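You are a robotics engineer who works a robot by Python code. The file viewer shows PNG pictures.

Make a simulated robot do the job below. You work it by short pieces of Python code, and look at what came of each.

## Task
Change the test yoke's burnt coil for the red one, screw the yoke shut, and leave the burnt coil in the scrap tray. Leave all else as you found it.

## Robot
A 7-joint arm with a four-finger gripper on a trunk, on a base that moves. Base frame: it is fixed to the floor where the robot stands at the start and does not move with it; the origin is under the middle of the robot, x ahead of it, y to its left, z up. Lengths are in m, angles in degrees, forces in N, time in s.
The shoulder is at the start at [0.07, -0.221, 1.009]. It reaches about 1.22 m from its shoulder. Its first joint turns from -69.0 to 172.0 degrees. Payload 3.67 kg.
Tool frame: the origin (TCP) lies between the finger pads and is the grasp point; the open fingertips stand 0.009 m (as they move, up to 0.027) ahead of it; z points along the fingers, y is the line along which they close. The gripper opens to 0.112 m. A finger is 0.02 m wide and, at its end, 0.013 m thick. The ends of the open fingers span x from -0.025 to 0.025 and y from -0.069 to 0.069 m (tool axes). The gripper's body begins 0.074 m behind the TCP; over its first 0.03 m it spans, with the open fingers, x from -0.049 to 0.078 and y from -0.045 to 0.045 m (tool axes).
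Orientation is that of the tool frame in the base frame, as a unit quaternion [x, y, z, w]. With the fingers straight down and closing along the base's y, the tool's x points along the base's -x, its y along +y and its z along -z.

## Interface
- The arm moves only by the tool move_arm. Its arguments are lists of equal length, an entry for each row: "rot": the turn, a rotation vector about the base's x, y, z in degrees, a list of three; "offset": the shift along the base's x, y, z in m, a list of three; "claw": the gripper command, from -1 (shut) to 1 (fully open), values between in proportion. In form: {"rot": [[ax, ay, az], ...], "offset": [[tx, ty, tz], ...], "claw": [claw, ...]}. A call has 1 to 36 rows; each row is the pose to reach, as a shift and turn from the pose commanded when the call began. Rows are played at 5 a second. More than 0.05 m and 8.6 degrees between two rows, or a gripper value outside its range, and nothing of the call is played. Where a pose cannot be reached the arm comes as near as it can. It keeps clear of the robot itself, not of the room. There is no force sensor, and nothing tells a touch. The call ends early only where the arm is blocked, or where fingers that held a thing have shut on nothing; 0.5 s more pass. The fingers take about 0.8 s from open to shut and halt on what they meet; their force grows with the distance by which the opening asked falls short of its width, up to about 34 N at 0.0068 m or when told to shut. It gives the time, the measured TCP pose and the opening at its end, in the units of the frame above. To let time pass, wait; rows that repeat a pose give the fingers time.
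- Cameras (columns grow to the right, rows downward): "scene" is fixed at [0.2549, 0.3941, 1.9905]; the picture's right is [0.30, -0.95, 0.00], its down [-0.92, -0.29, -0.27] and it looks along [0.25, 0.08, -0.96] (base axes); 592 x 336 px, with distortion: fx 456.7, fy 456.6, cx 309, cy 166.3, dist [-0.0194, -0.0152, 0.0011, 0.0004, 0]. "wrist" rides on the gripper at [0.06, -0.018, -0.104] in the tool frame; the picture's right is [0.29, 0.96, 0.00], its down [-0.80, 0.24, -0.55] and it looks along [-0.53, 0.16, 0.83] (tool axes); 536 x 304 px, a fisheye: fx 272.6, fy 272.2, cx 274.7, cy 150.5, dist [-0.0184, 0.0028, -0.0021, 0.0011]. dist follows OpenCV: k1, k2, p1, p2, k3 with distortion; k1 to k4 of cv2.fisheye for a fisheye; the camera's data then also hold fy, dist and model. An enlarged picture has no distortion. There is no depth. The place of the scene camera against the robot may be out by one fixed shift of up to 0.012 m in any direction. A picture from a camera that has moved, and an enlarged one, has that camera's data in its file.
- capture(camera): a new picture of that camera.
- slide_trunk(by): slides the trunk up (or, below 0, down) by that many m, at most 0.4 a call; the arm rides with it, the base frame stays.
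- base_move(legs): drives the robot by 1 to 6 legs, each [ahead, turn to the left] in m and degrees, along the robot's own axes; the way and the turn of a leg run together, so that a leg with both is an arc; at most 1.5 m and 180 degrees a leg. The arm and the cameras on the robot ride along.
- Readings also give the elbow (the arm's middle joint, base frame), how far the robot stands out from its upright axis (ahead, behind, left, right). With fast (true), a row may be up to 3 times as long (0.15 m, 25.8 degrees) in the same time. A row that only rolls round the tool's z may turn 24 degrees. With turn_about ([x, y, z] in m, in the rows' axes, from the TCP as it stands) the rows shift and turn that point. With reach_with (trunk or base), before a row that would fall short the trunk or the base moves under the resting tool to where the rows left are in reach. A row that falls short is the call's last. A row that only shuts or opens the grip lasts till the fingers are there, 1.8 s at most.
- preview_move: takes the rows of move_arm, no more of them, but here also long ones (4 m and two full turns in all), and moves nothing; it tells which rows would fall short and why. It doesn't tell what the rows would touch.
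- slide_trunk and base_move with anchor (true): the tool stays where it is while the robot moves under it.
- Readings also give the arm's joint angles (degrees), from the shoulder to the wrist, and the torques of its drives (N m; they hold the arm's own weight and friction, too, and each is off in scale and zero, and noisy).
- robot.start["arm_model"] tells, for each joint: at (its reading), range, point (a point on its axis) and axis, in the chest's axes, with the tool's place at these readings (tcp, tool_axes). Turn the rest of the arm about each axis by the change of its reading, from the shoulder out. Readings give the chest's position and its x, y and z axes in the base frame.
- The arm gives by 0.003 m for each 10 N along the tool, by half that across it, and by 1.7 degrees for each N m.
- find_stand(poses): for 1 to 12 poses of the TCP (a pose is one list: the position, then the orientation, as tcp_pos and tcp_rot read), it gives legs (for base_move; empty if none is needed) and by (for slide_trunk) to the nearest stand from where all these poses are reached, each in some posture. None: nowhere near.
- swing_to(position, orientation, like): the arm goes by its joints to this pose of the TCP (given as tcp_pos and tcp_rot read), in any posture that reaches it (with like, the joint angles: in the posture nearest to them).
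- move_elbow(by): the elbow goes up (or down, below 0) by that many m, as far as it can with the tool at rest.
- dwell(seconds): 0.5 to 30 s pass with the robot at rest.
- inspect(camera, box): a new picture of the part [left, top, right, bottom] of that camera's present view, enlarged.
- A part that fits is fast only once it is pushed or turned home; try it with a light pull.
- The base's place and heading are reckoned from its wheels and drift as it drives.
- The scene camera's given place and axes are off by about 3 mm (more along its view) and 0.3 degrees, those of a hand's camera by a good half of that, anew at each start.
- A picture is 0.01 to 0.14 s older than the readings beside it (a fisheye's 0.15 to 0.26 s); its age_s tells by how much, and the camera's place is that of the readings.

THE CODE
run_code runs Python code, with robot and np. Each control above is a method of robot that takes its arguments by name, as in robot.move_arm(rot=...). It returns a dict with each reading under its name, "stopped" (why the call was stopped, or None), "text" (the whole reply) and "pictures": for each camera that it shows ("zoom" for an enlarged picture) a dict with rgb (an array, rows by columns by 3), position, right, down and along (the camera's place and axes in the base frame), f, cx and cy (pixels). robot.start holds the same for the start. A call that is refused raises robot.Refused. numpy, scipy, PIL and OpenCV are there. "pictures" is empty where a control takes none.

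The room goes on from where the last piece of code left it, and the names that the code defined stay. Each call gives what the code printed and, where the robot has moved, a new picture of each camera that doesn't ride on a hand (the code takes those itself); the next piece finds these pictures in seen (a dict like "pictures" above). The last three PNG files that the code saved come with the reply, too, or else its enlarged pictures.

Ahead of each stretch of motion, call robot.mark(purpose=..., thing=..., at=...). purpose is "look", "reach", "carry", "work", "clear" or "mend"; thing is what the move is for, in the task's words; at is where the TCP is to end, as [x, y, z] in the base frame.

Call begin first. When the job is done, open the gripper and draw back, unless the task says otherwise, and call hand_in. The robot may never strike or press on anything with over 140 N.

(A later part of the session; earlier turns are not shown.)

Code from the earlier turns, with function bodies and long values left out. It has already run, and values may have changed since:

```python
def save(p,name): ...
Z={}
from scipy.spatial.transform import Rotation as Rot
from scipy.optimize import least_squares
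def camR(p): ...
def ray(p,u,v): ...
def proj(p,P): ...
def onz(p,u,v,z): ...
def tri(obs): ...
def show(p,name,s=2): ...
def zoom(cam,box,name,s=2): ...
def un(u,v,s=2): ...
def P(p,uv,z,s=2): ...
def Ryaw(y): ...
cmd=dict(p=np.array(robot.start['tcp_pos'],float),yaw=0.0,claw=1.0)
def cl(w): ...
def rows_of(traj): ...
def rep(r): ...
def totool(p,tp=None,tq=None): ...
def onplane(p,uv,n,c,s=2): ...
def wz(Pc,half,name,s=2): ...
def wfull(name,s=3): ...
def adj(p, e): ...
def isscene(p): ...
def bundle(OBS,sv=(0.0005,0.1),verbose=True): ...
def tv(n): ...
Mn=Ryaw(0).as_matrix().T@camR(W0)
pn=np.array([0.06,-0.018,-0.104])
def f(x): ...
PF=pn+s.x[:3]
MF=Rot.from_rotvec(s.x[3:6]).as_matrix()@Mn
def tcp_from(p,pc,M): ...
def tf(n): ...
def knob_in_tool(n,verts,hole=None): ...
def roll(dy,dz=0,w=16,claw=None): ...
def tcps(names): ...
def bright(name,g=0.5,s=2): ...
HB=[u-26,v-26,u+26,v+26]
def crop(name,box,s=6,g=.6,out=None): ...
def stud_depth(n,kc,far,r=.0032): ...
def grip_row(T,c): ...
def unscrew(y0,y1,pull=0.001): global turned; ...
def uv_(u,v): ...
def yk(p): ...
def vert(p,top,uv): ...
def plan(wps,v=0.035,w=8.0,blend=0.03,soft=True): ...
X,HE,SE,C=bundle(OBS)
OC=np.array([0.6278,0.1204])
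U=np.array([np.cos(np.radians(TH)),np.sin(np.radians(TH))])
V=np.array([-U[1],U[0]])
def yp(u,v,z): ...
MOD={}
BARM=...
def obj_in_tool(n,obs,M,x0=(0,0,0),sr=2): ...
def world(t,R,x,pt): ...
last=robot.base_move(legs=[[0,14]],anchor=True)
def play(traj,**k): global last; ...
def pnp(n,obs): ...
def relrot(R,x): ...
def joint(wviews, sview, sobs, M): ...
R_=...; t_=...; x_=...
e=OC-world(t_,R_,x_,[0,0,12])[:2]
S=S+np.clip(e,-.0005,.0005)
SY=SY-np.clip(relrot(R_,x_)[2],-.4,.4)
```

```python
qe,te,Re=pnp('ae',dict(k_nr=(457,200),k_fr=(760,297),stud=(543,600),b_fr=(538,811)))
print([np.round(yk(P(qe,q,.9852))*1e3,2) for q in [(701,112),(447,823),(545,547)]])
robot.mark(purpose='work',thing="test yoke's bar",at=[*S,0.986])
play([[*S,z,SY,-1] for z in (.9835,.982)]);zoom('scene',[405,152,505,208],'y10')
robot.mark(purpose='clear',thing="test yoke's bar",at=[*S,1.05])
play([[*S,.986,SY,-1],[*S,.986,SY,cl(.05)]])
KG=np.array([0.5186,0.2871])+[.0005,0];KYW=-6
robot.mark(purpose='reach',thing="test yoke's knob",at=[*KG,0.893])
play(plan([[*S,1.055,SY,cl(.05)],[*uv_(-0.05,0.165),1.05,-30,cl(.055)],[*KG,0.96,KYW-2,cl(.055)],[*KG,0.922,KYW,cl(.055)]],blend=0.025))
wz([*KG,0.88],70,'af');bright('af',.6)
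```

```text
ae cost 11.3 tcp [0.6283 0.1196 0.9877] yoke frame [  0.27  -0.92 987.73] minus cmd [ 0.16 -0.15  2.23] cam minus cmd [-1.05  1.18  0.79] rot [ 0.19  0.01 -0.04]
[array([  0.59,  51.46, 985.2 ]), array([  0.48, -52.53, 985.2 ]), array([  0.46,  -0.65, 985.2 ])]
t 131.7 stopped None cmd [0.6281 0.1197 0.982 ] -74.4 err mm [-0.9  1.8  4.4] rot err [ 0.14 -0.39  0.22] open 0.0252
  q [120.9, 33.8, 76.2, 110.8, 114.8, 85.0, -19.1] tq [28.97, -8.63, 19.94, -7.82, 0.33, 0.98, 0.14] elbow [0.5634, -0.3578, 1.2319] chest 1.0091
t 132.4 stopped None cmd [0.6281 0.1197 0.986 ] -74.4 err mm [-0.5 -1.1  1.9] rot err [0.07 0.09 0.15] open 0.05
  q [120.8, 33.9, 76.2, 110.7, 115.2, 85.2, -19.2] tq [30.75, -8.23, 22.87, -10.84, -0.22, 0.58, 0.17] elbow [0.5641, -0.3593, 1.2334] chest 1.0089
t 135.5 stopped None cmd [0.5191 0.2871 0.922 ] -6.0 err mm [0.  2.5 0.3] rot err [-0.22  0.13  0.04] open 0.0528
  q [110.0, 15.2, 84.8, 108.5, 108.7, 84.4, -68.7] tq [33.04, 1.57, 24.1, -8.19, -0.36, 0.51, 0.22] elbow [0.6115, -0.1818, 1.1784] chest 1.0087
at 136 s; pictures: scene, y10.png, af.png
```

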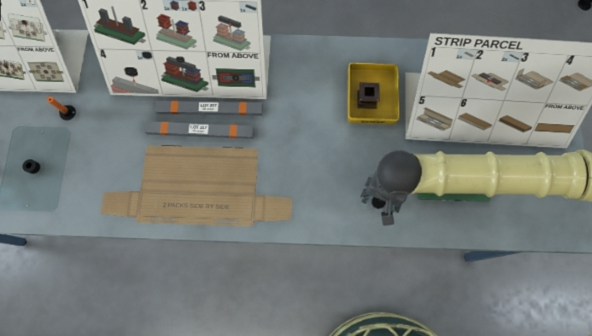

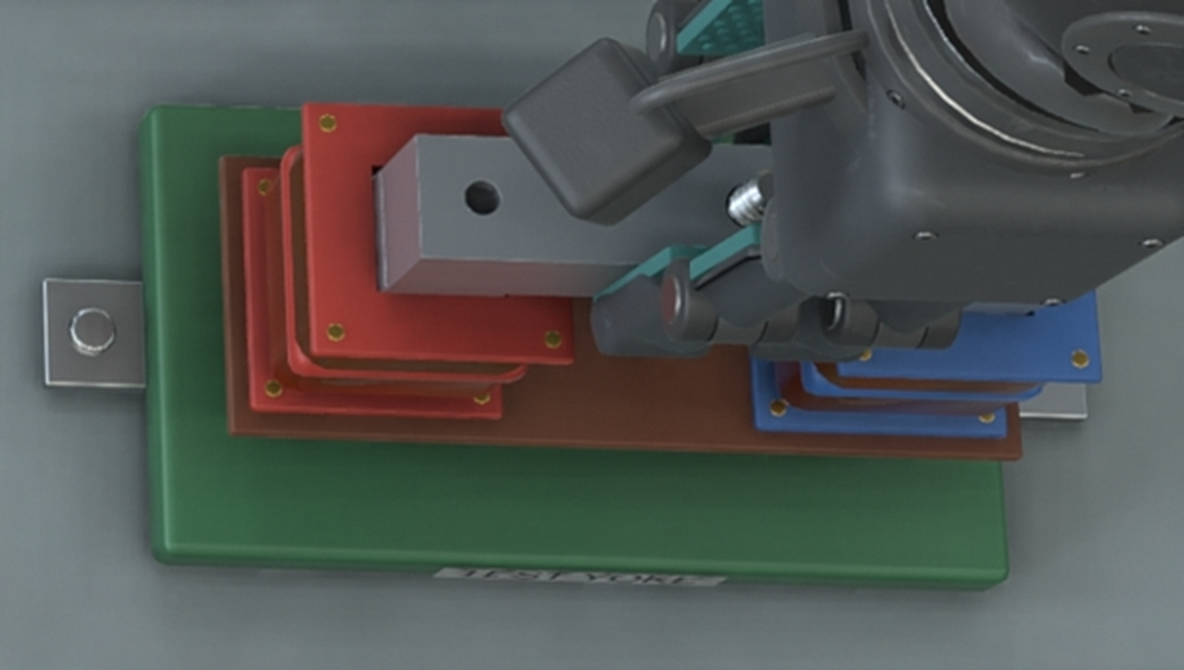

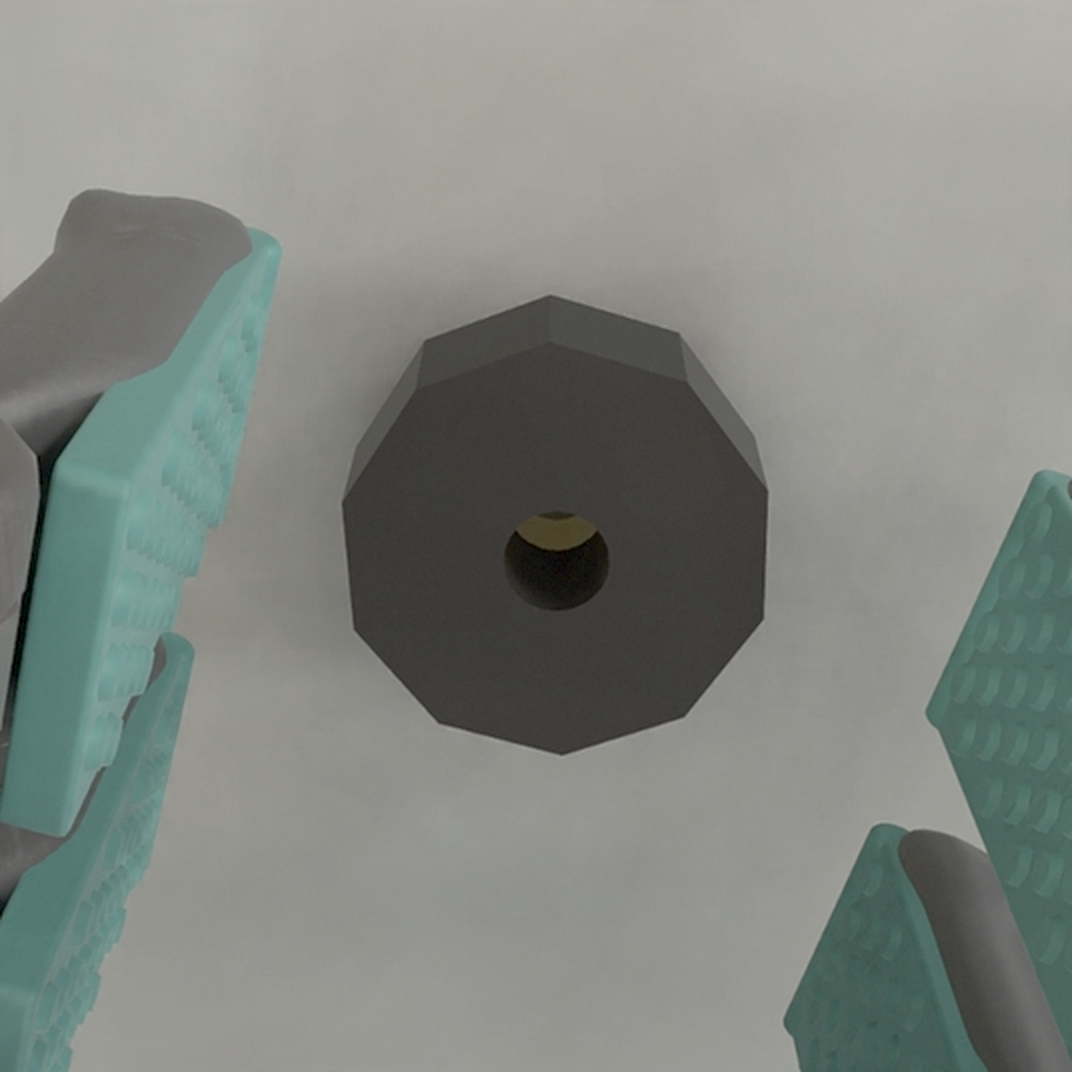

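```python
k=knob_in_tool('af',[(550,341),(686,381),(769,491),(763,618),(684,717),(562,755),(439,724),(355,629),(342,501),(417,388)],(557,560))
tgt=cmd['p']+Ryaw(cmd['yaw']).apply(k[:3]-[0.0001,0,.0098]);y2=cmd['yaw']-(np.degrees(k[3])%36-18);print(tgt,y2)
assert np.linalg.norm(tgt[:2]-KG)<.005 and abs(tgt[2]-.892)<.003
T=plan([[*tgt,y2,cl(.046)]],v=.015,soft=False)
play(np.vstack([T,grip_row(T,-1)]))
zoom('wrist',HB,'h8');bright('h8');print(tcp_from(Z['h8'],pn,Mn)[0])
KS=np.array([0.6281,0.1204])
for ya,yb in((66,-294),(72,-288),(78,-282),(72,-300)):
    T=np.array([[*tgt[:2],1.05,0,-1],[*KS,1.06,ya,-1],[*KS,1.02,ya,-1]]+[[*KS,1.02,y,-1] for y in np.linspace(ya,yb,20)[1:]])
    print(ya,yb,robot.preview_move(**rows_of(T))['text'])
```

```text
af knob top in tool mm [ 1.03 -0.84 41.29] angle 17.648402893922093 rms 0.45721071037224226
[0.5181 0.2864 0.8905] -5.648402893922093
t 137.4 stopped None cmd [0.5181 0.2864 0.8905] -5.6 err mm [-1.   1.9  1.3] rot err [-0.22  0.24  0.15] open 0.0314
  q [108.4, 15.1, 83.1, 109.5, 106.6, 82.6, -68.4] tq [32.92, 2.01, 24.39, -8.18, -0.23, 0.57, 0.18] elbow [0.6206, -0.1765, 1.1654] chest 1.0087
[0.5169 0.2868 0.8917]
66 -294 every row is in reach
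72 -288 every row is in reach
78 -282 every row is in reach
72 -300 every row is in reach
at 137 s; pictures: scene, h8.png
```

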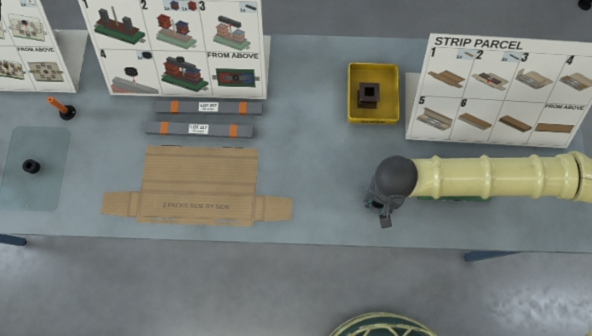

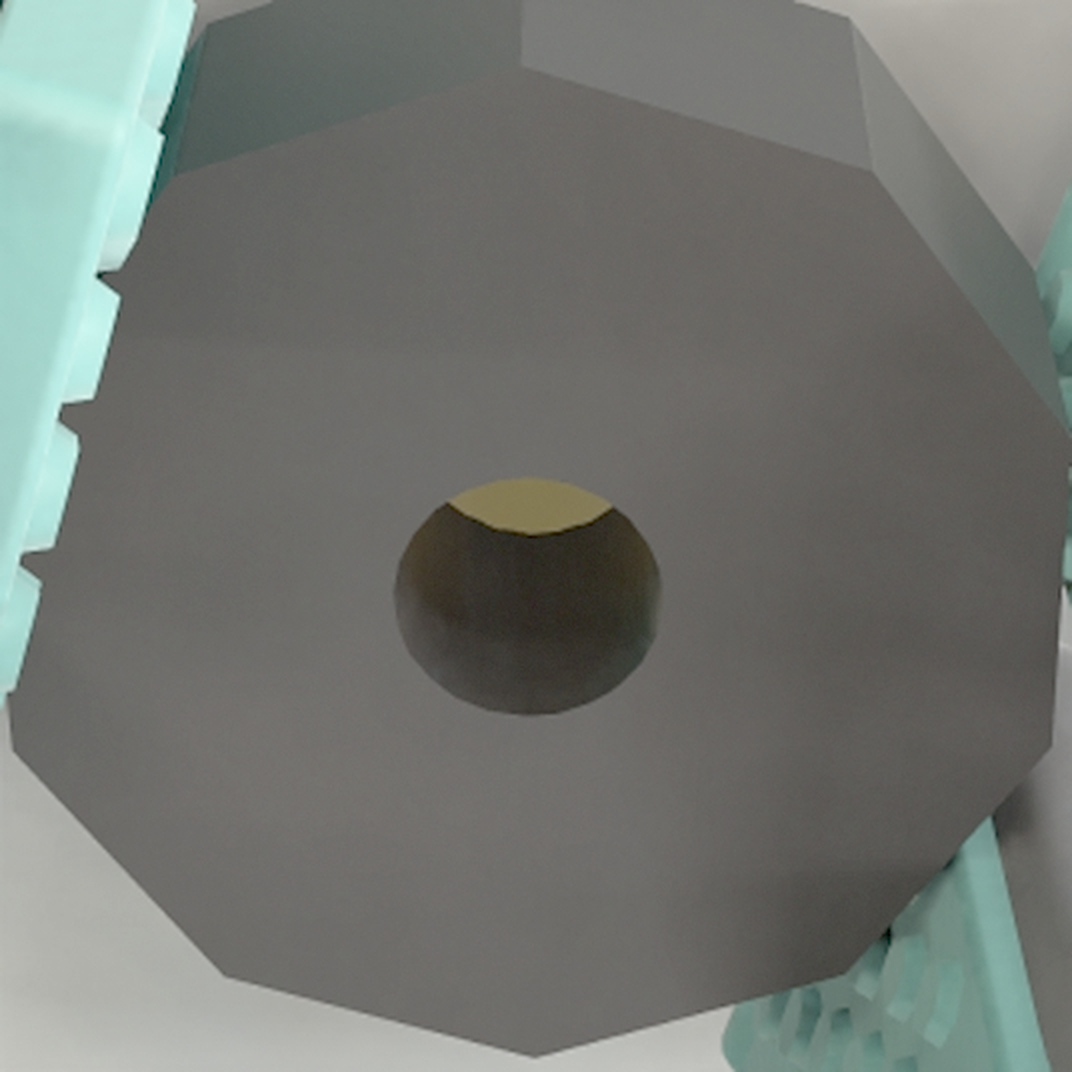

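```python
k8=knob_in_tool('h8',[(521,66),(873,171),(175,176),(13,750),(224,975),(536,1057),(844,973),(1052,746)],(528,596))
robot.mark(purpose='carry',thing="test yoke's knob",at=[*KS,1.02])
p0=cmd['p'].copy()
play(plan([[p0[0],p0[1],0.96,0,-1],[*uv_(-0.05,0.165),1.058,25,-1],[*KS,1.062,72,-1],[*KS,1.033,72,-1]],v=.032,blend=0.025))
wz([*OC,1.0],115,'ag');zoom('scene',[405,147,505,203],'y11');bright('y11',.7)
```

```text
h8 knob top in tool mm [ 0.14 -0.27  8.18] angle 18.56518081905301 rms 1.2656465584480123
t 140.7 stopped None cmd [0.6281 0.1204 1.033 ] 72.0 err mm [ 0.5  2.1 -0.9] rot err [-0.41 -0.02 -0.07] open 0.0314
  q [109.1, 33.8, 95.3, 107.9, 110.1, 100.4, -161.4] tq [32.35, -5.59, 23.68, -8.77, -0.32, 0.53, 0.22] elbow [0.595, -0.347, 1.1593] chest 1.0091
at 141 s; pictures: scene, ag.png, y11.png
```

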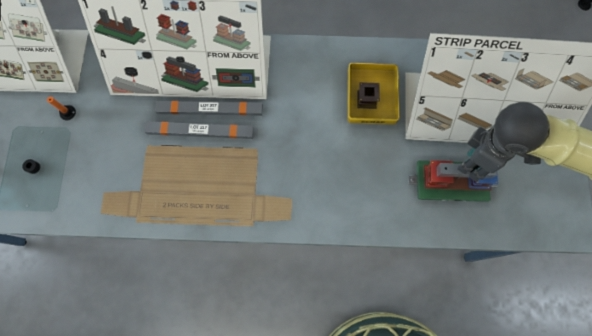

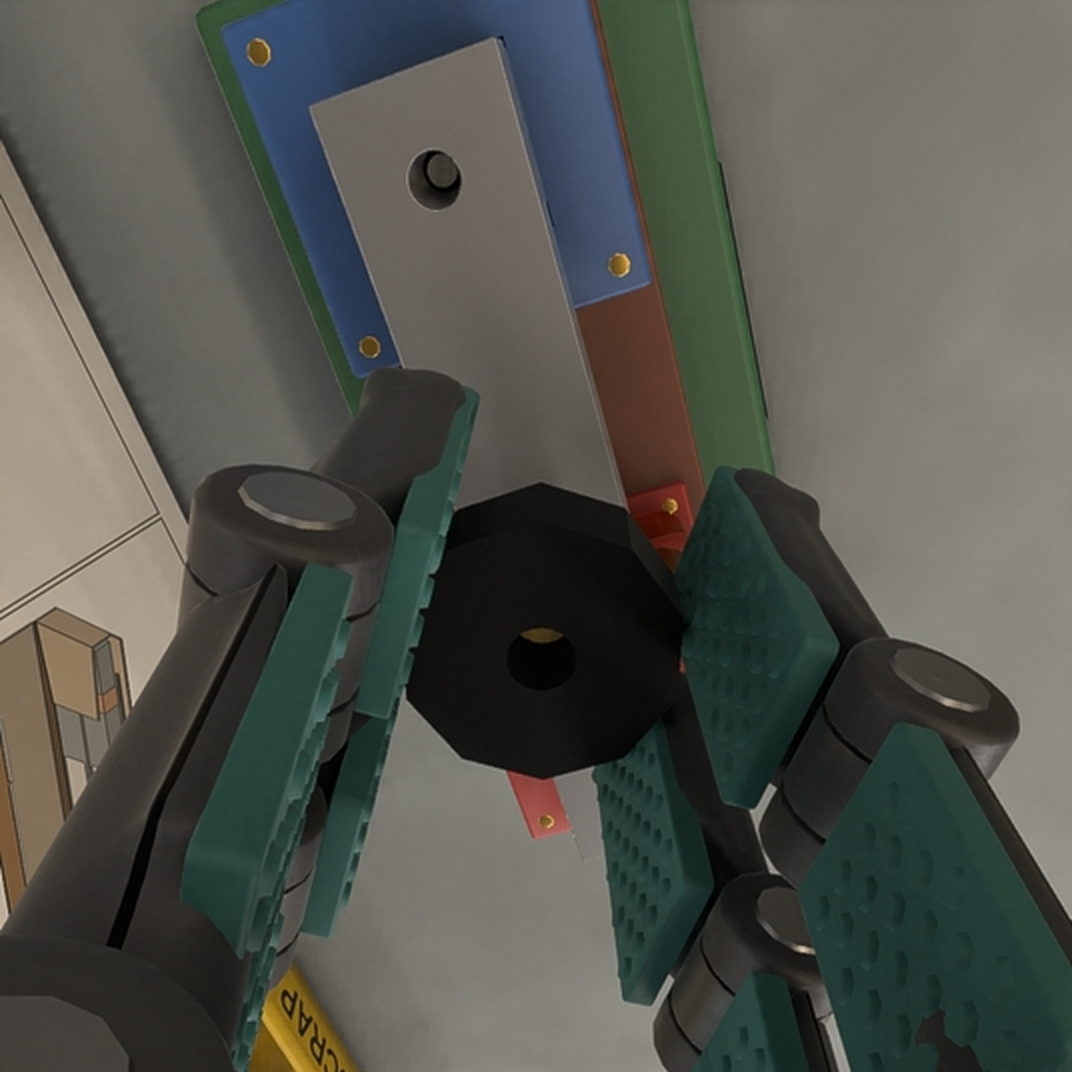

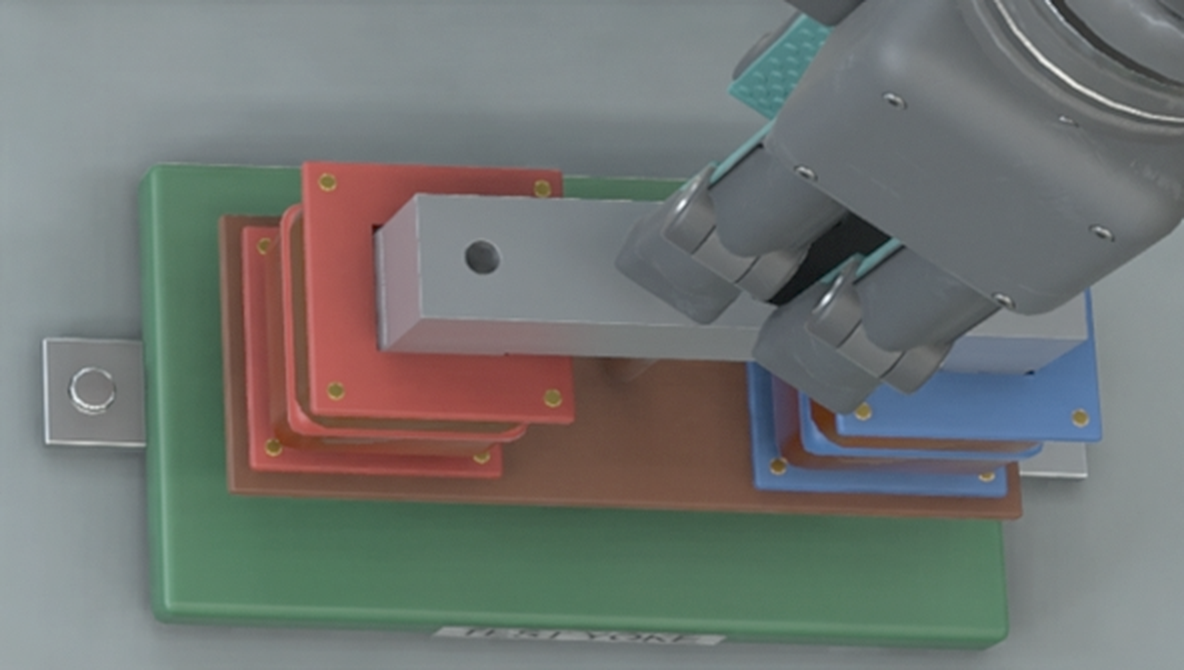

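```python
qg,tg,Rg=pnp('ag',dict(b_fr=(259,51),b_nl=(619,264),b_fl=(370,346),kl_nr=(670,505),k_fl=(546,821),pinR=(441,170)))
pnp('f',dict(b_fr=(187,43),b_nl=(606,231),b_fl=(343,351),pinR=(393,152)))
KN={i:[18*np.cos(np.radians(-18+36*i)),18*np.sin(np.radians(-18+36*i)),0] for i in range(10)};KN['c']=[0,0,0]
x8=obj_in_tool('h8',{0:(521,66),1:(873,171),9:(175,176),7:(13,750),6:(224,975),5:(536,1057),4:(844,973),3:(1052,746),'c':(528,596)},KN,x0=(0,0,.01),sr=5)
x5=obj_in_tool('h4',{0:(522,43),1:(872,140),9:(179,156),7:(27,723),6:(240,943),5:(546,1018),4:(850,930),3:(1054,704),'c':(536,565)},KN,x0=(0,0,.01),sr=5)
print([np.round(yk(world(tg,Rg,x8,[0,0,z]))*1e3,2) for z in (0,20)])
zoom('wrist',[HB[0]-18,HB[1]-22,HB[2]+18,HB[3]+14],'h9');bright('h9')
```

```text
ag cost 5.5 tcp [0.6285 0.1194 1.0345] yoke frame [   0.44   -1.12 1034.47] minus cmd [ 0.42 -0.97  1.47] cam minus cmd [0.18 1.17 0.18] rot [-0.53 -0.12 -0.27]
f cost 14.4 tcp [0.6281 0.1205 1.0268] yoke frame [   0.34    0.02 1026.78] minus cmd [-0.48 -0.99 -1.22] cam minus cmd [-0.55 -0.61 -1.12] rot [ 0.13 -0.06 -0.09]
h8 in tool mm [-0.13 -0.19  8.73] rot [-1.31 -0.57  0.37] cost 12.0
h4 in tool mm [ 0.08 -0.02 10.54] rot [-0.3   0.19 -0.24] cost 11.2
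[array([   0.67,   -1.2 , 1025.74]), array([   0.39,   -0.97, 1005.74])]
at 141 s; pictures: h9.png
```

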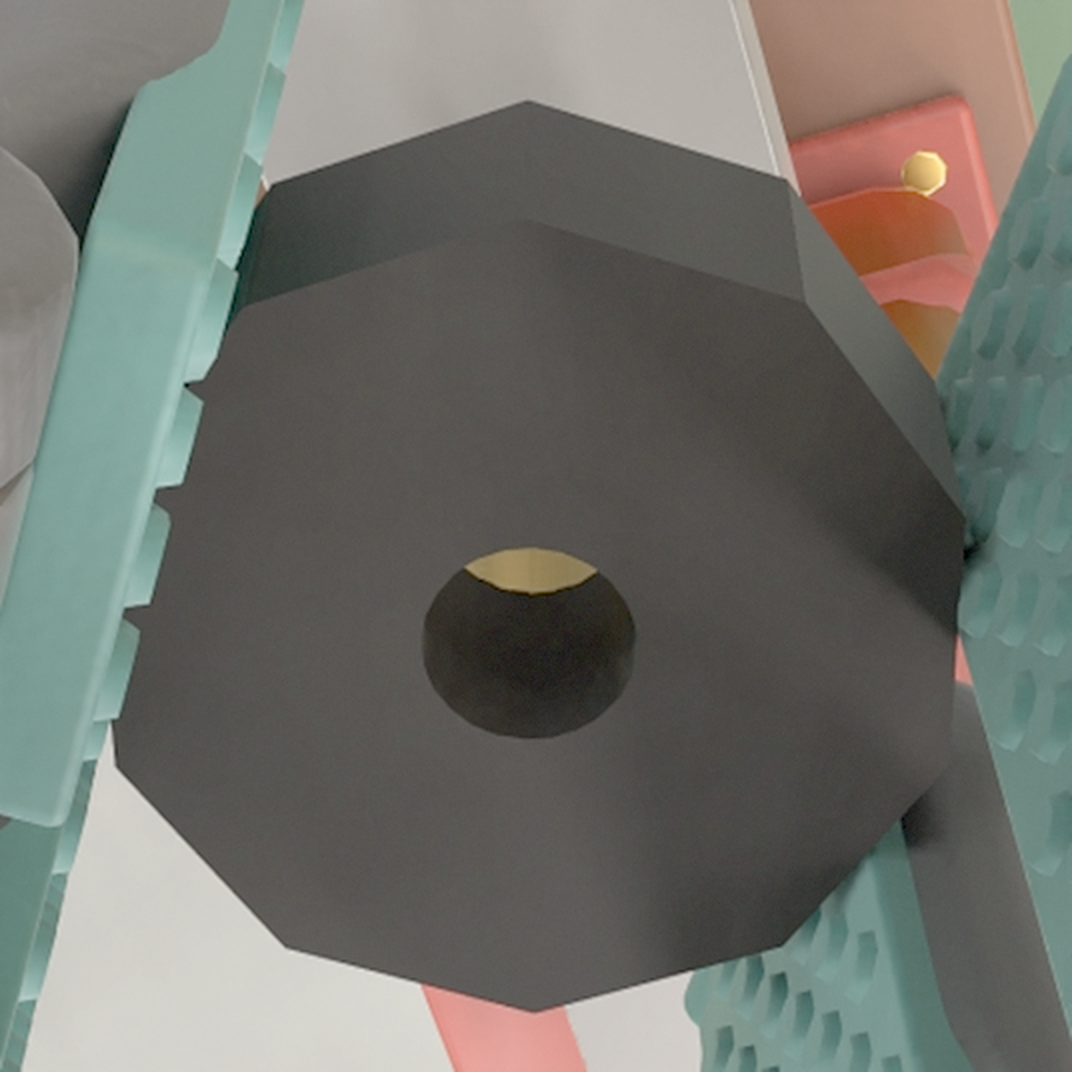

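```python
KS=cmd['p'][:2]-.0003*U+.0009*V;print(KS)
play([[*KS,z,72,-1] for z in (1.032,1.030,1.028,1.0265,1.025,1.023,1.021,1.019,1.0175,1.017)])
zoom('wrist',HB,'h10');bright('h10');print(tcp_from(Z['h10'],pn,Mn)[0])
```

```text
[0.6276 0.1212]
t 142.9 stopped None cmd [0.6276 0.1212 1.017 ] 72.0 err mm [-0.2 -0.1  2. ] rot err [-0.21 -0.29 -0.14] open 0.0314
  q [108.4, 34.1, 94.7, 109.0, 109.0, 99.2, -161.0] tq [30.6, -8.09, 22.04, -4.95, 1.22, 0.32, 0.24] elbow [0.597, -0.3507, 1.1581] chest 1.0091
[0.6279 0.1222 1.0195]
at 143 s; pictures: scene, h10.png
```

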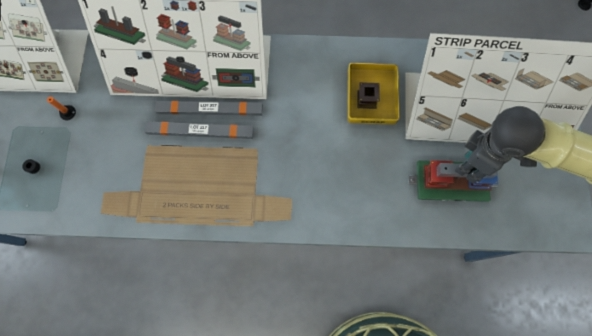

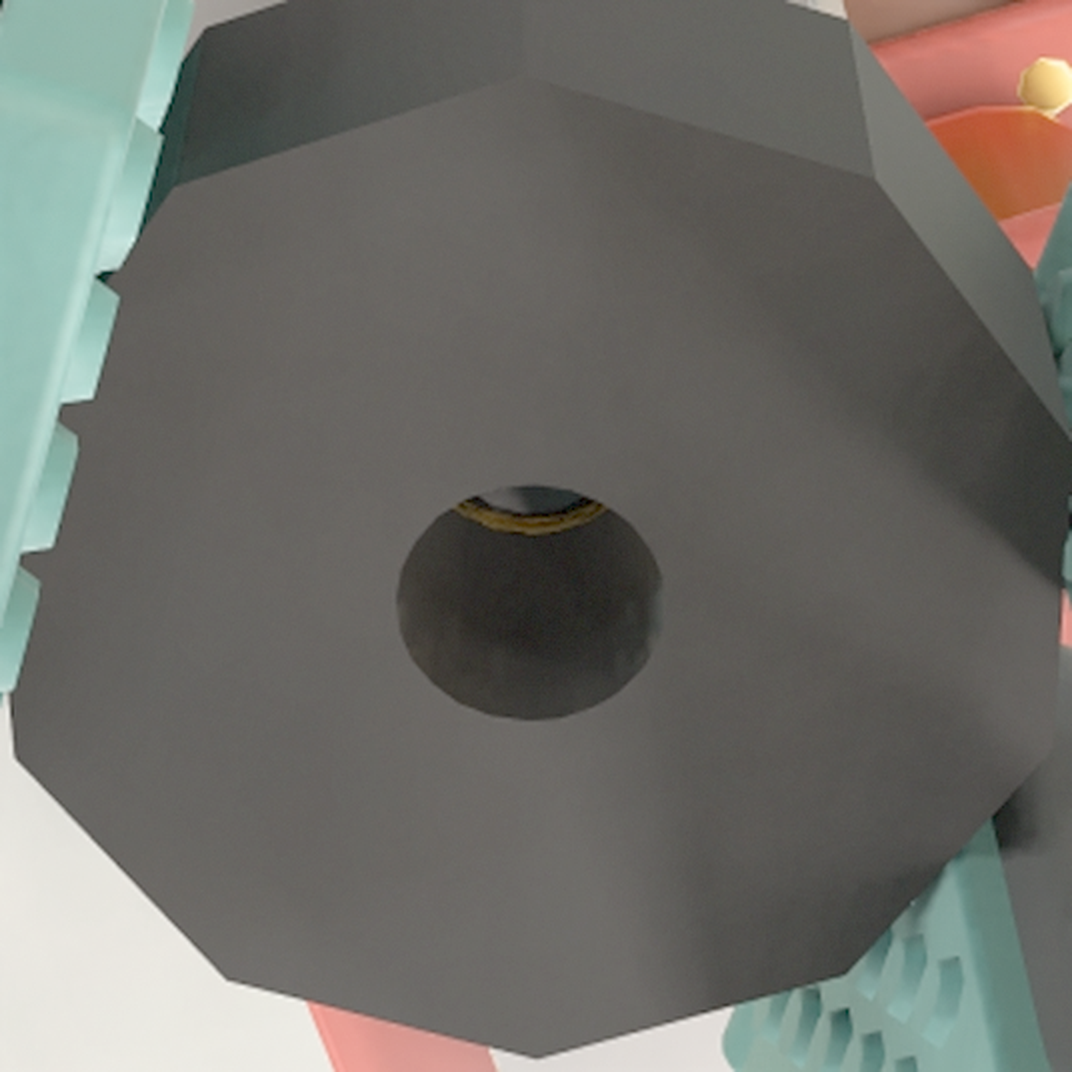

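```python
k=knob_in_tool('h10',[(523,76),(876,178),(176,185),(16,758),(228,979),(539,1059),(846,974),(1054,749)],(530,603));print(stud_depth('h10',k[:3],(531,513)))
robot.mark(purpose='work',thing="test yoke's knob",at=[*KS,1.014])
play(roll(-360,-0.001,w=16))
zoom('wrist',HB,'h11');bright('h11');print(tcp_from(Z['h11'],pn,Mn)[0])
```

```text
h10 knob top in tool mm [-0.19 -0.08  8.47] angle 18.420806376552193 rms 0.7770169675795978
12.237912192534196
t 148.4 stopped None cmd [0.6276 0.1212 1.016 ] -288.0 err mm [-0.5  1.2  2.1] rot err [-0.19 -0.13 -0.14] open 0.0314
  q [150.5, 17.7, 40.7, 108.9, 143.7, 62.8, 172.7] tq [25.37, -5.02, 14.37, -15.62, -0.1, 0.11, 0.19] elbow [0.4166, -0.266, 1.434] chest 1.009
[0.6281 0.121  1.0175]
at 148 s; pictures: scene, h11.png
```

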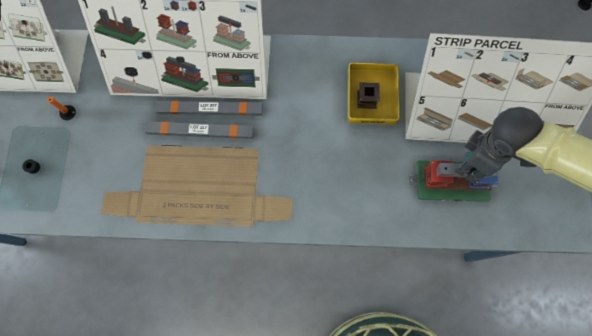

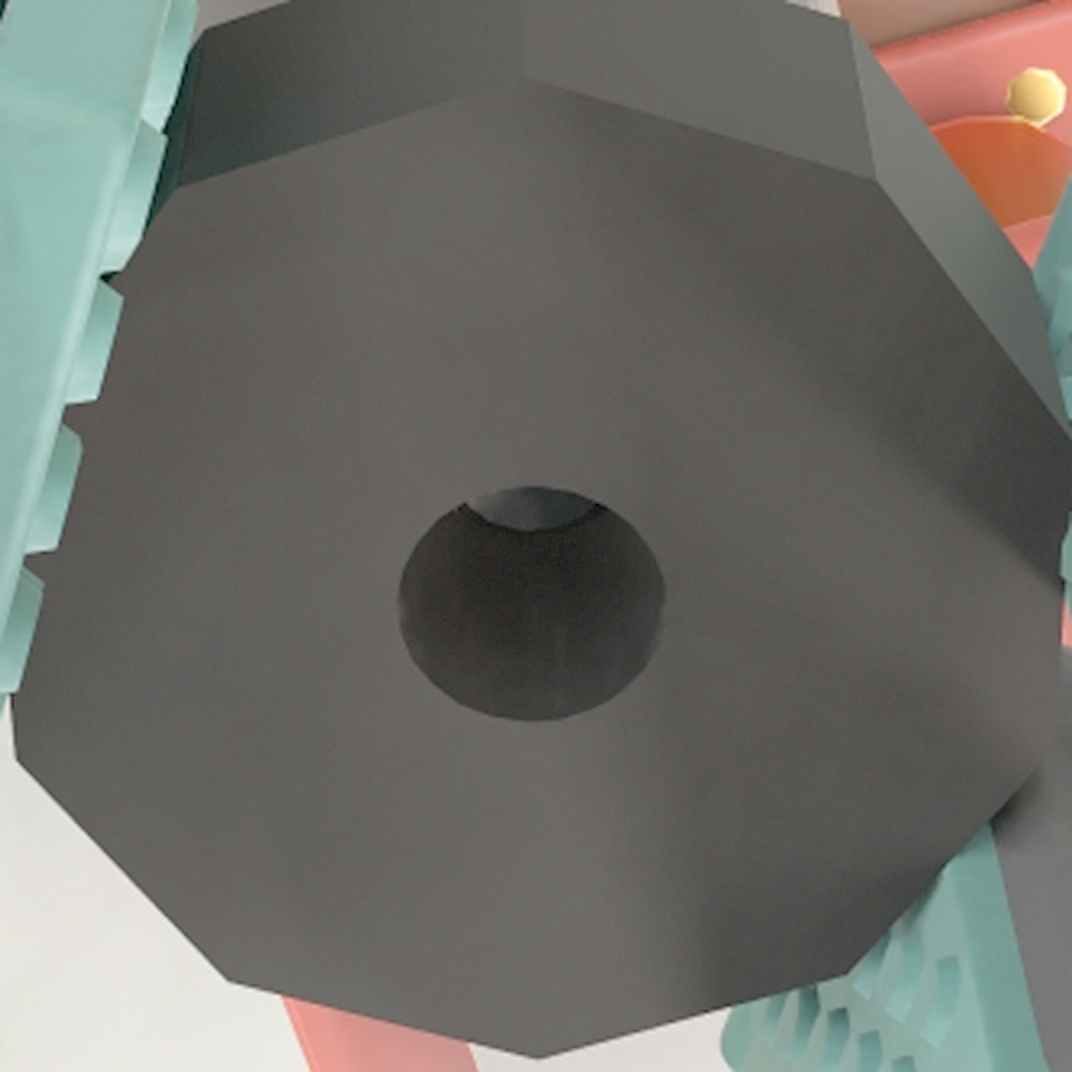

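```python
screwed=360
def rewind(y0):
    z0=1.018-0.0013*(screwed-360)/360
    T=roll(y0-cmd['yaw'],z0-cmd['p'][2],w=22,claw=cl(.046))
    play(np.vstack([grip_row(None,cl(.046)),T,grip_row(T,-1)]))
def screw(a,w=20):
    global screwed
    screwed+=a
    play(roll(-a,-0.0014*a/360,w=w))
for i in range(2):
    rewind(72);screw(360)
    zoom('wrist',HB,f'h1{i+2}');bright(f'h1{i+2}');print(tcp_from(Z[f'h1{i+2}'],pn,Mn)[0])
```

```text
t 153.5 stopped None cmd [0.6276 0.1212 1.018 ] 72.0 err mm [0.1 2.2 1.6] rot err [-0.16  0.03  0.18] open 0.0323
  q [107.9, 34.1, 95.2, 108.8, 109.0, 99.5, -161.3] tq [32.06, -5.95, 23.97, -8.27, -0.29, 0.26, 0.15] elbow [0.5996, -0.3497, 1.152] chest 1.0093
t 158.0 stopped None cmd [0.6276 0.1212 1.0166] -288.0 err mm [0.7 1.8 0.9] rot err [ 0.11 -0.35 -0.14] open 0.0321
  q [150.4, 18.0, 40.9, 109.0, 143.5, 62.6, 173.1] tq [24.91, -5.26, 15.59, -13.94, 0.8, 0.66, 0.21] elbow [0.4199, -0.268, 1.4315] chest 1.0093
[0.6278 0.122  1.018 ]
t 163.1 stopped None cmd [0.6276 0.1212 1.0167] 72.0 err mm [0.6 1.5 0.8] rot err [-0.16  0.03 -0.07] open 0.0321
  q [107.9, 34.1, 95.1, 108.9, 109.0, 99.5, -161.1] tq [32.09, -7.88, 24.08, -8.43, -0.34, 0.23, 0.19] elbow [0.6019, -0.3479, 1.152] chest 1.0098
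t 167.6 stopped None cmd [0.6276 0.1212 1.0153] -288.0 err mm [0.3 0.9 2.4] rot err [ 0.13 -0.19 -0.39] open 0.0317
  q [150.3, 18.0, 41.0, 109.0, 143.4, 62.8, 173.1] tq [25.48, -3.3, 15.92, -16.37, 0.31, 0.18, 0.16] elbow [0.4229, -0.2685, 1.4312] chest 1.0093
[0.6269 0.1216 1.0164]
at 168 s; pictures: scene, h12.png, h13.png
```

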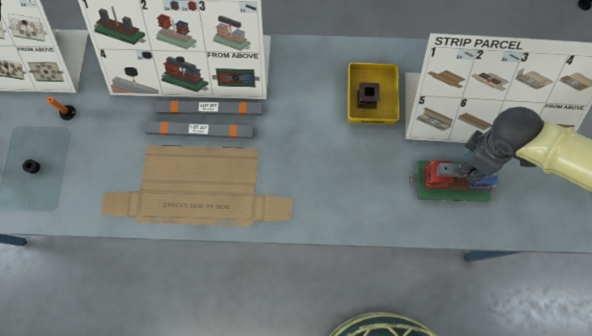

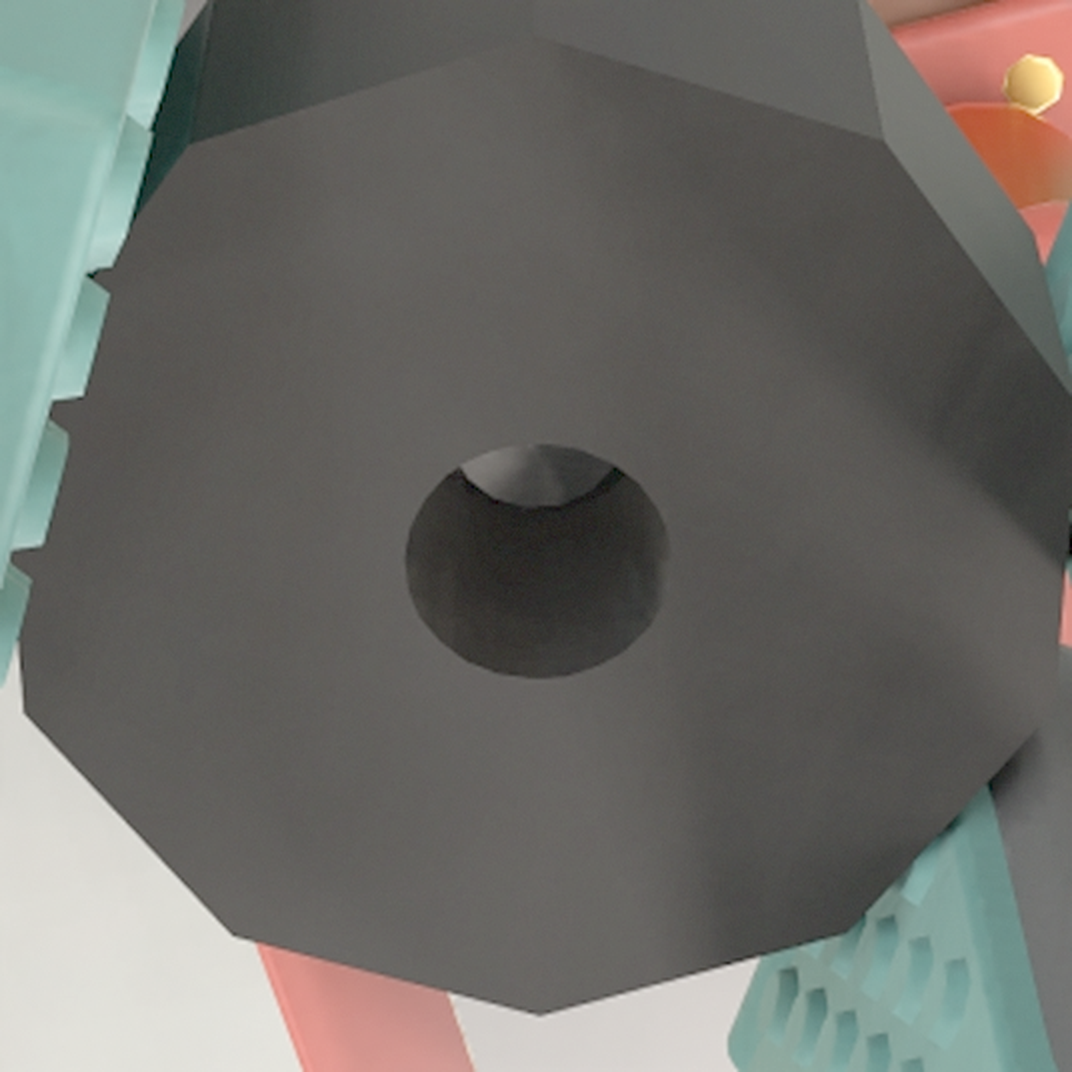

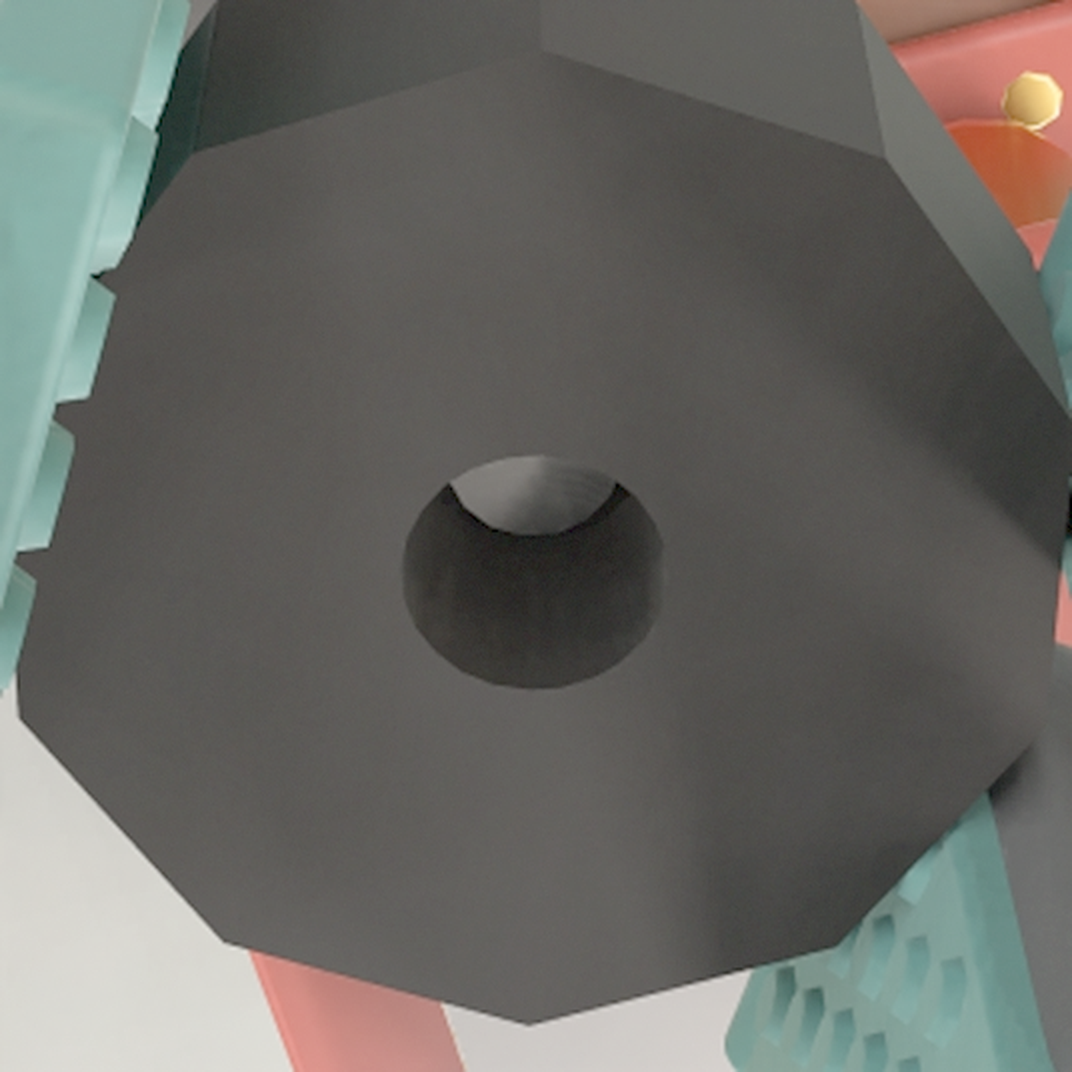

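```python
def tight(): return abs(last['joint torques'][6]-.18)>.2 or last['opening']>.033
rewind(72);screw(320)
for a in (20,20):
    if tight():break
    screw(a,w=12)
zoom('wrist',HB,'h14');bright('h14');print(screwed,tcp_from(Z['h14'],pn,Mn)[0])
```

```text
t 173.0 stopped None cmd [0.6276 0.1212 1.0154] 72.0 err mm [ 0.4  1.3 -0.5] rot err [-0.23  0.12  0.18] open 0.032
  q [108.1, 34.1, 94.5, 108.9, 109.1, 99.1, -161.4] tq [32.32, -3.71, 23.42, -8.17, -0.5, 0.61, 0.21] elbow [0.598, -0.3453, 1.1525] chest 1.0097
t 177.0 stopped None cmd [0.6276 0.1212 1.0142] -248.0 err mm [-0.1 -0.1  0.6] rot err [-0.22 -0.13  0.02] open 0.032
  q [144.0, 23.7, 49.6, 109.1, 134.6, 68.5, 140.2] tq [28.82, -6.25, 18.53, -16.25, -0.33, 0.21, 0.12] elbow [0.4613, -0.3022, 1.3914] chest 1.0092
t 178.2 stopped None cmd [0.6276 0.1212 1.0141] -268.0 err mm [ 0.1 -0.1  0.7] rot err [-0.24 -0.09  0.11] open 0.032
  q [146.9, 21.1, 45.4, 109.1, 138.6, 65.7, 157.0] tq [26.68, -6.03, 17.29, -13.94, 0.64, 0.42, 0.2] elbow [0.4446, -0.2858, 1.4097] chest 1.0094
t 179.4 stopped None cmd [0.6276 0.1212 1.014 ] -288.0 err mm [ 0.2 -0.1  0.7] rot err [-0.16  0.03  0.18] open 0.032
  q [150.5, 17.6, 40.4, 109.0, 144.0, 62.5, 172.2] tq [26.27, -4.31, 15.77, -15.21, 0.28, 0.52, 0.26] elbow [0.4171, -0.2614, 1.4315] chest 1.0079
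1440 [0.6291 0.1218 1.0143]
at 179 s; pictures: scene, h14.png
```

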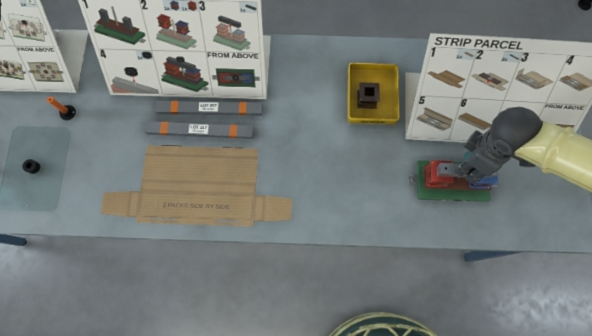

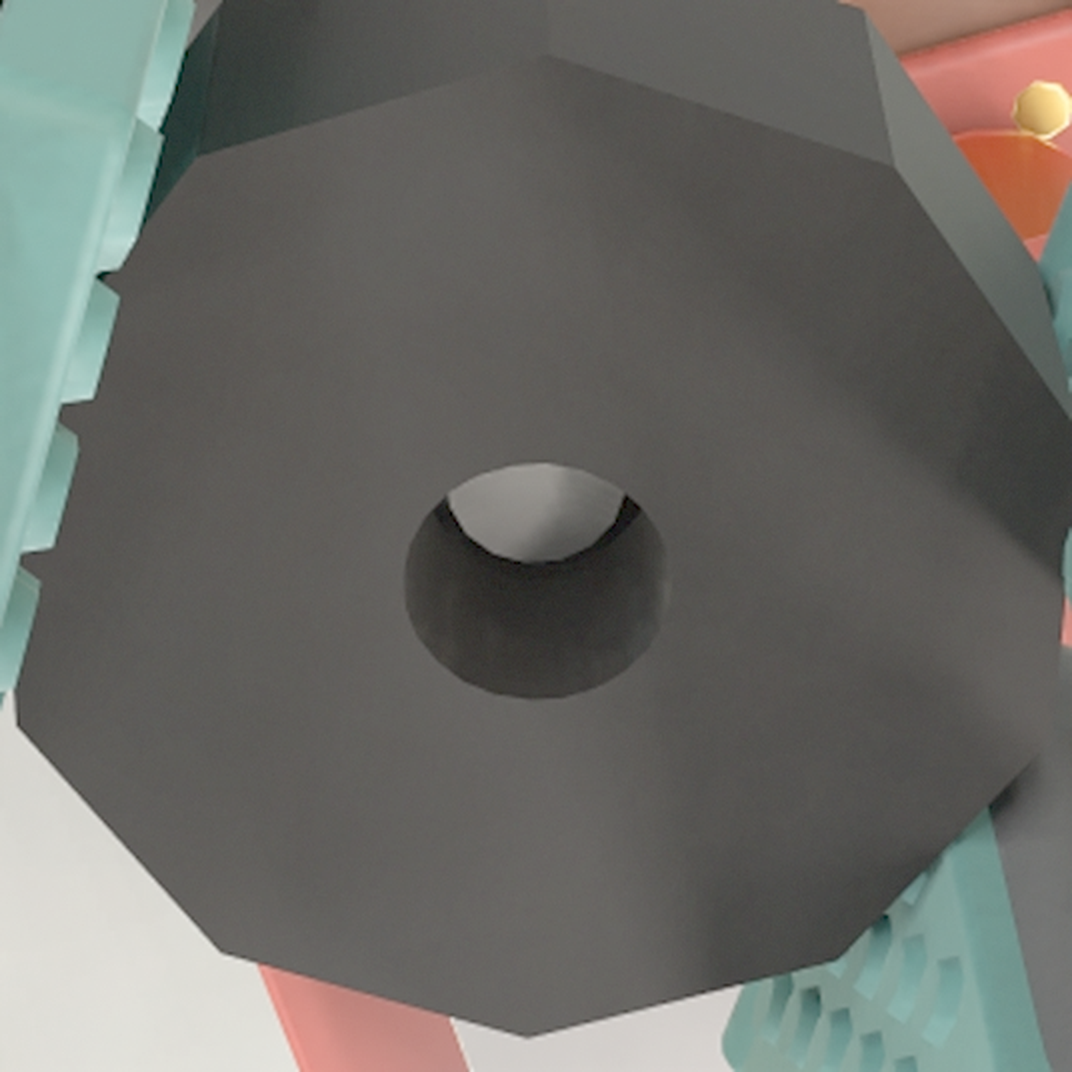

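```python
k=knob_in_tool('h14',[(548,55),(893,166),(198,157),(17,725),(221,952),(528,1038),(837,961)],(536,581));print(stud_depth('h14',k[:3],(536,563)))
rewind(-180)
for a in (20,15,15,15,15):
    screw(a,w=10)
    if tight():break
zoom('wrist',HB,'h15');bright('h15');print(screwed,tcp_from(Z['h15'],pn,Mn)[0])
```

```text
h14 knob top in tool mm [0.15 0.01 9.33] angle 20.056893413916434 rms 0.5722821611784346
7.198376163091877
t 182.5 stopped None cmd [0.6276 0.1212 1.0141] -180.0 err mm [0.5 1.8 0.4] rot err [ 0.11 -0.23  0.23] open 0.0335
  q [135.0, 29.4, 61.5, 109.2, 125.6, 76.4, 79.3] tq [29.16, -10.04, 21.01, -13.92, -0.17, 0.21, 0.2] elbow [0.5129, -0.3346, 1.3312] chest 1.0088
t 183.7 stopped None cmd [0.6276 0.1212 1.014 ] -200.0 err mm [0.5 2.  0.5] rot err [-0.06 -0.34  1.11] open 0.0335
  q [137.8, 27.9, 57.9, 109.2, 128.0, 73.9, 96.5] tq [27.55, -8.47, 20.63, -14.91, 0.67, 0.18, 0.36] elbow [0.4964, -0.3269, 1.3461] chest 1.0088
1460 [0.6268 0.122  1.0148]
at 184 s; pictures: scene, h15.png
```

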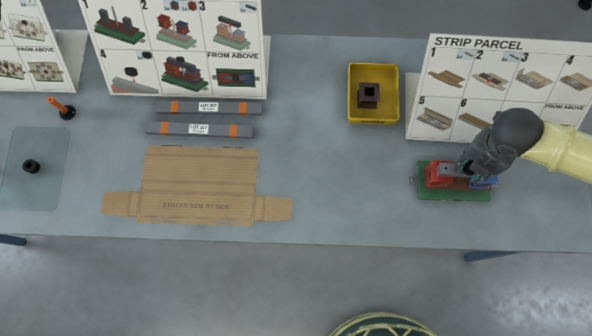

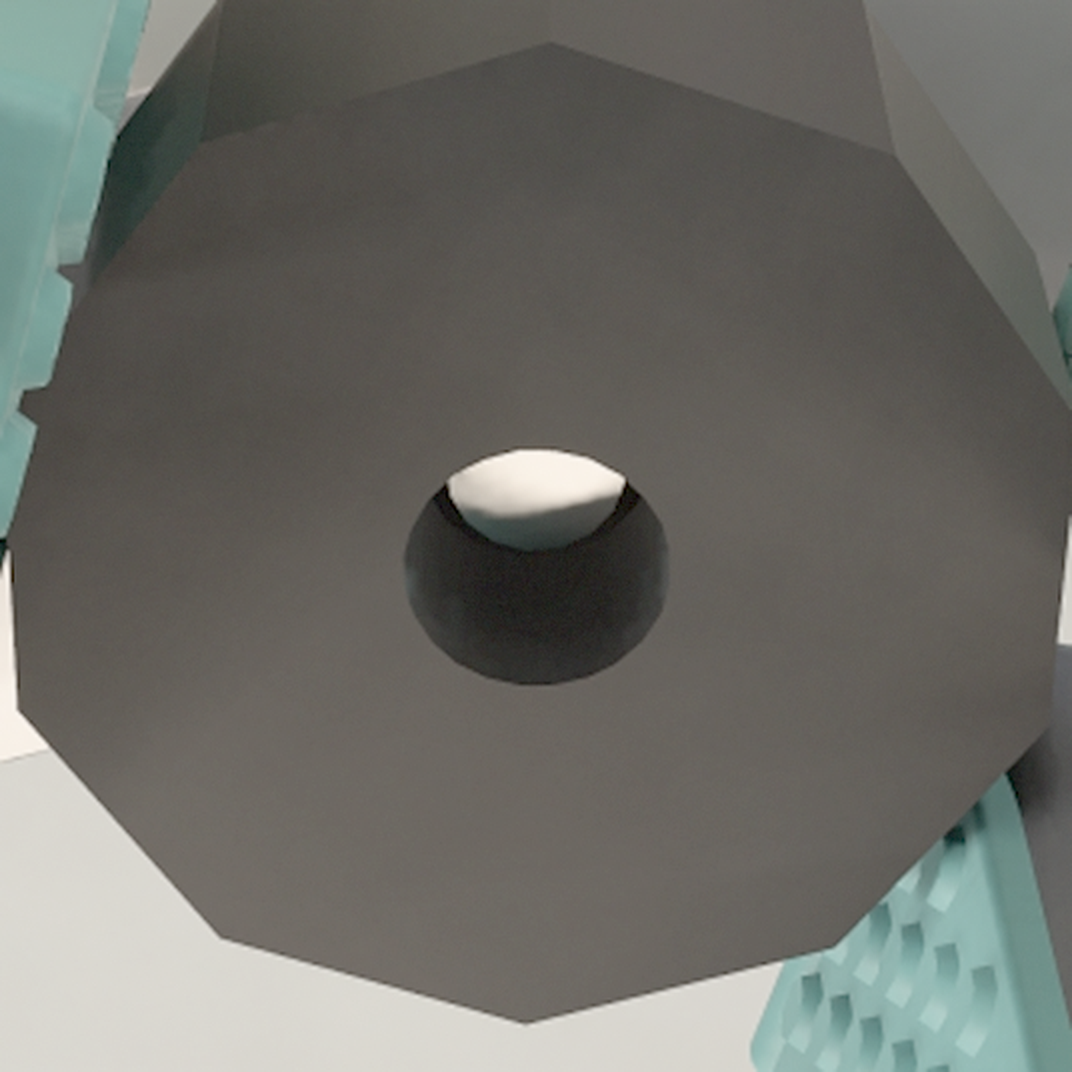

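```python
k=knob_in_tool('h15',[(550,42),(895,154),(200,143),(19,710),(222,938),(525,1024),(835,946)],(536,567))
screw(10,w=6)
zoom('wrist',HB,'h16');bright('h16');print(screwed,tcp_from(Z['h16'],pn,Mn)[0])
```

```text
h15 knob top in tool mm [ 0.31 -0.03  9.95] angle 20.224334991106364 rms 0.5401897892328852
t 184.8 stopped None cmd [0.6276 0.1212 1.014 ] -210.0 err mm [0.6 2.  0.4] rot err [-0.03 -0.11  1.29] open 0.0335
  q [139.2, 27.1, 56.0, 109.2, 129.5, 72.7, 105.2] tq [27.83, -6.35, 18.3, -15.98, 0.21, 0.95, 0.57] elbow [0.4883, -0.324, 1.3587] chest 1.0088
1470 [0.6261 0.1221 1.0144]
at 185 s; pictures: scene, h16.png
```

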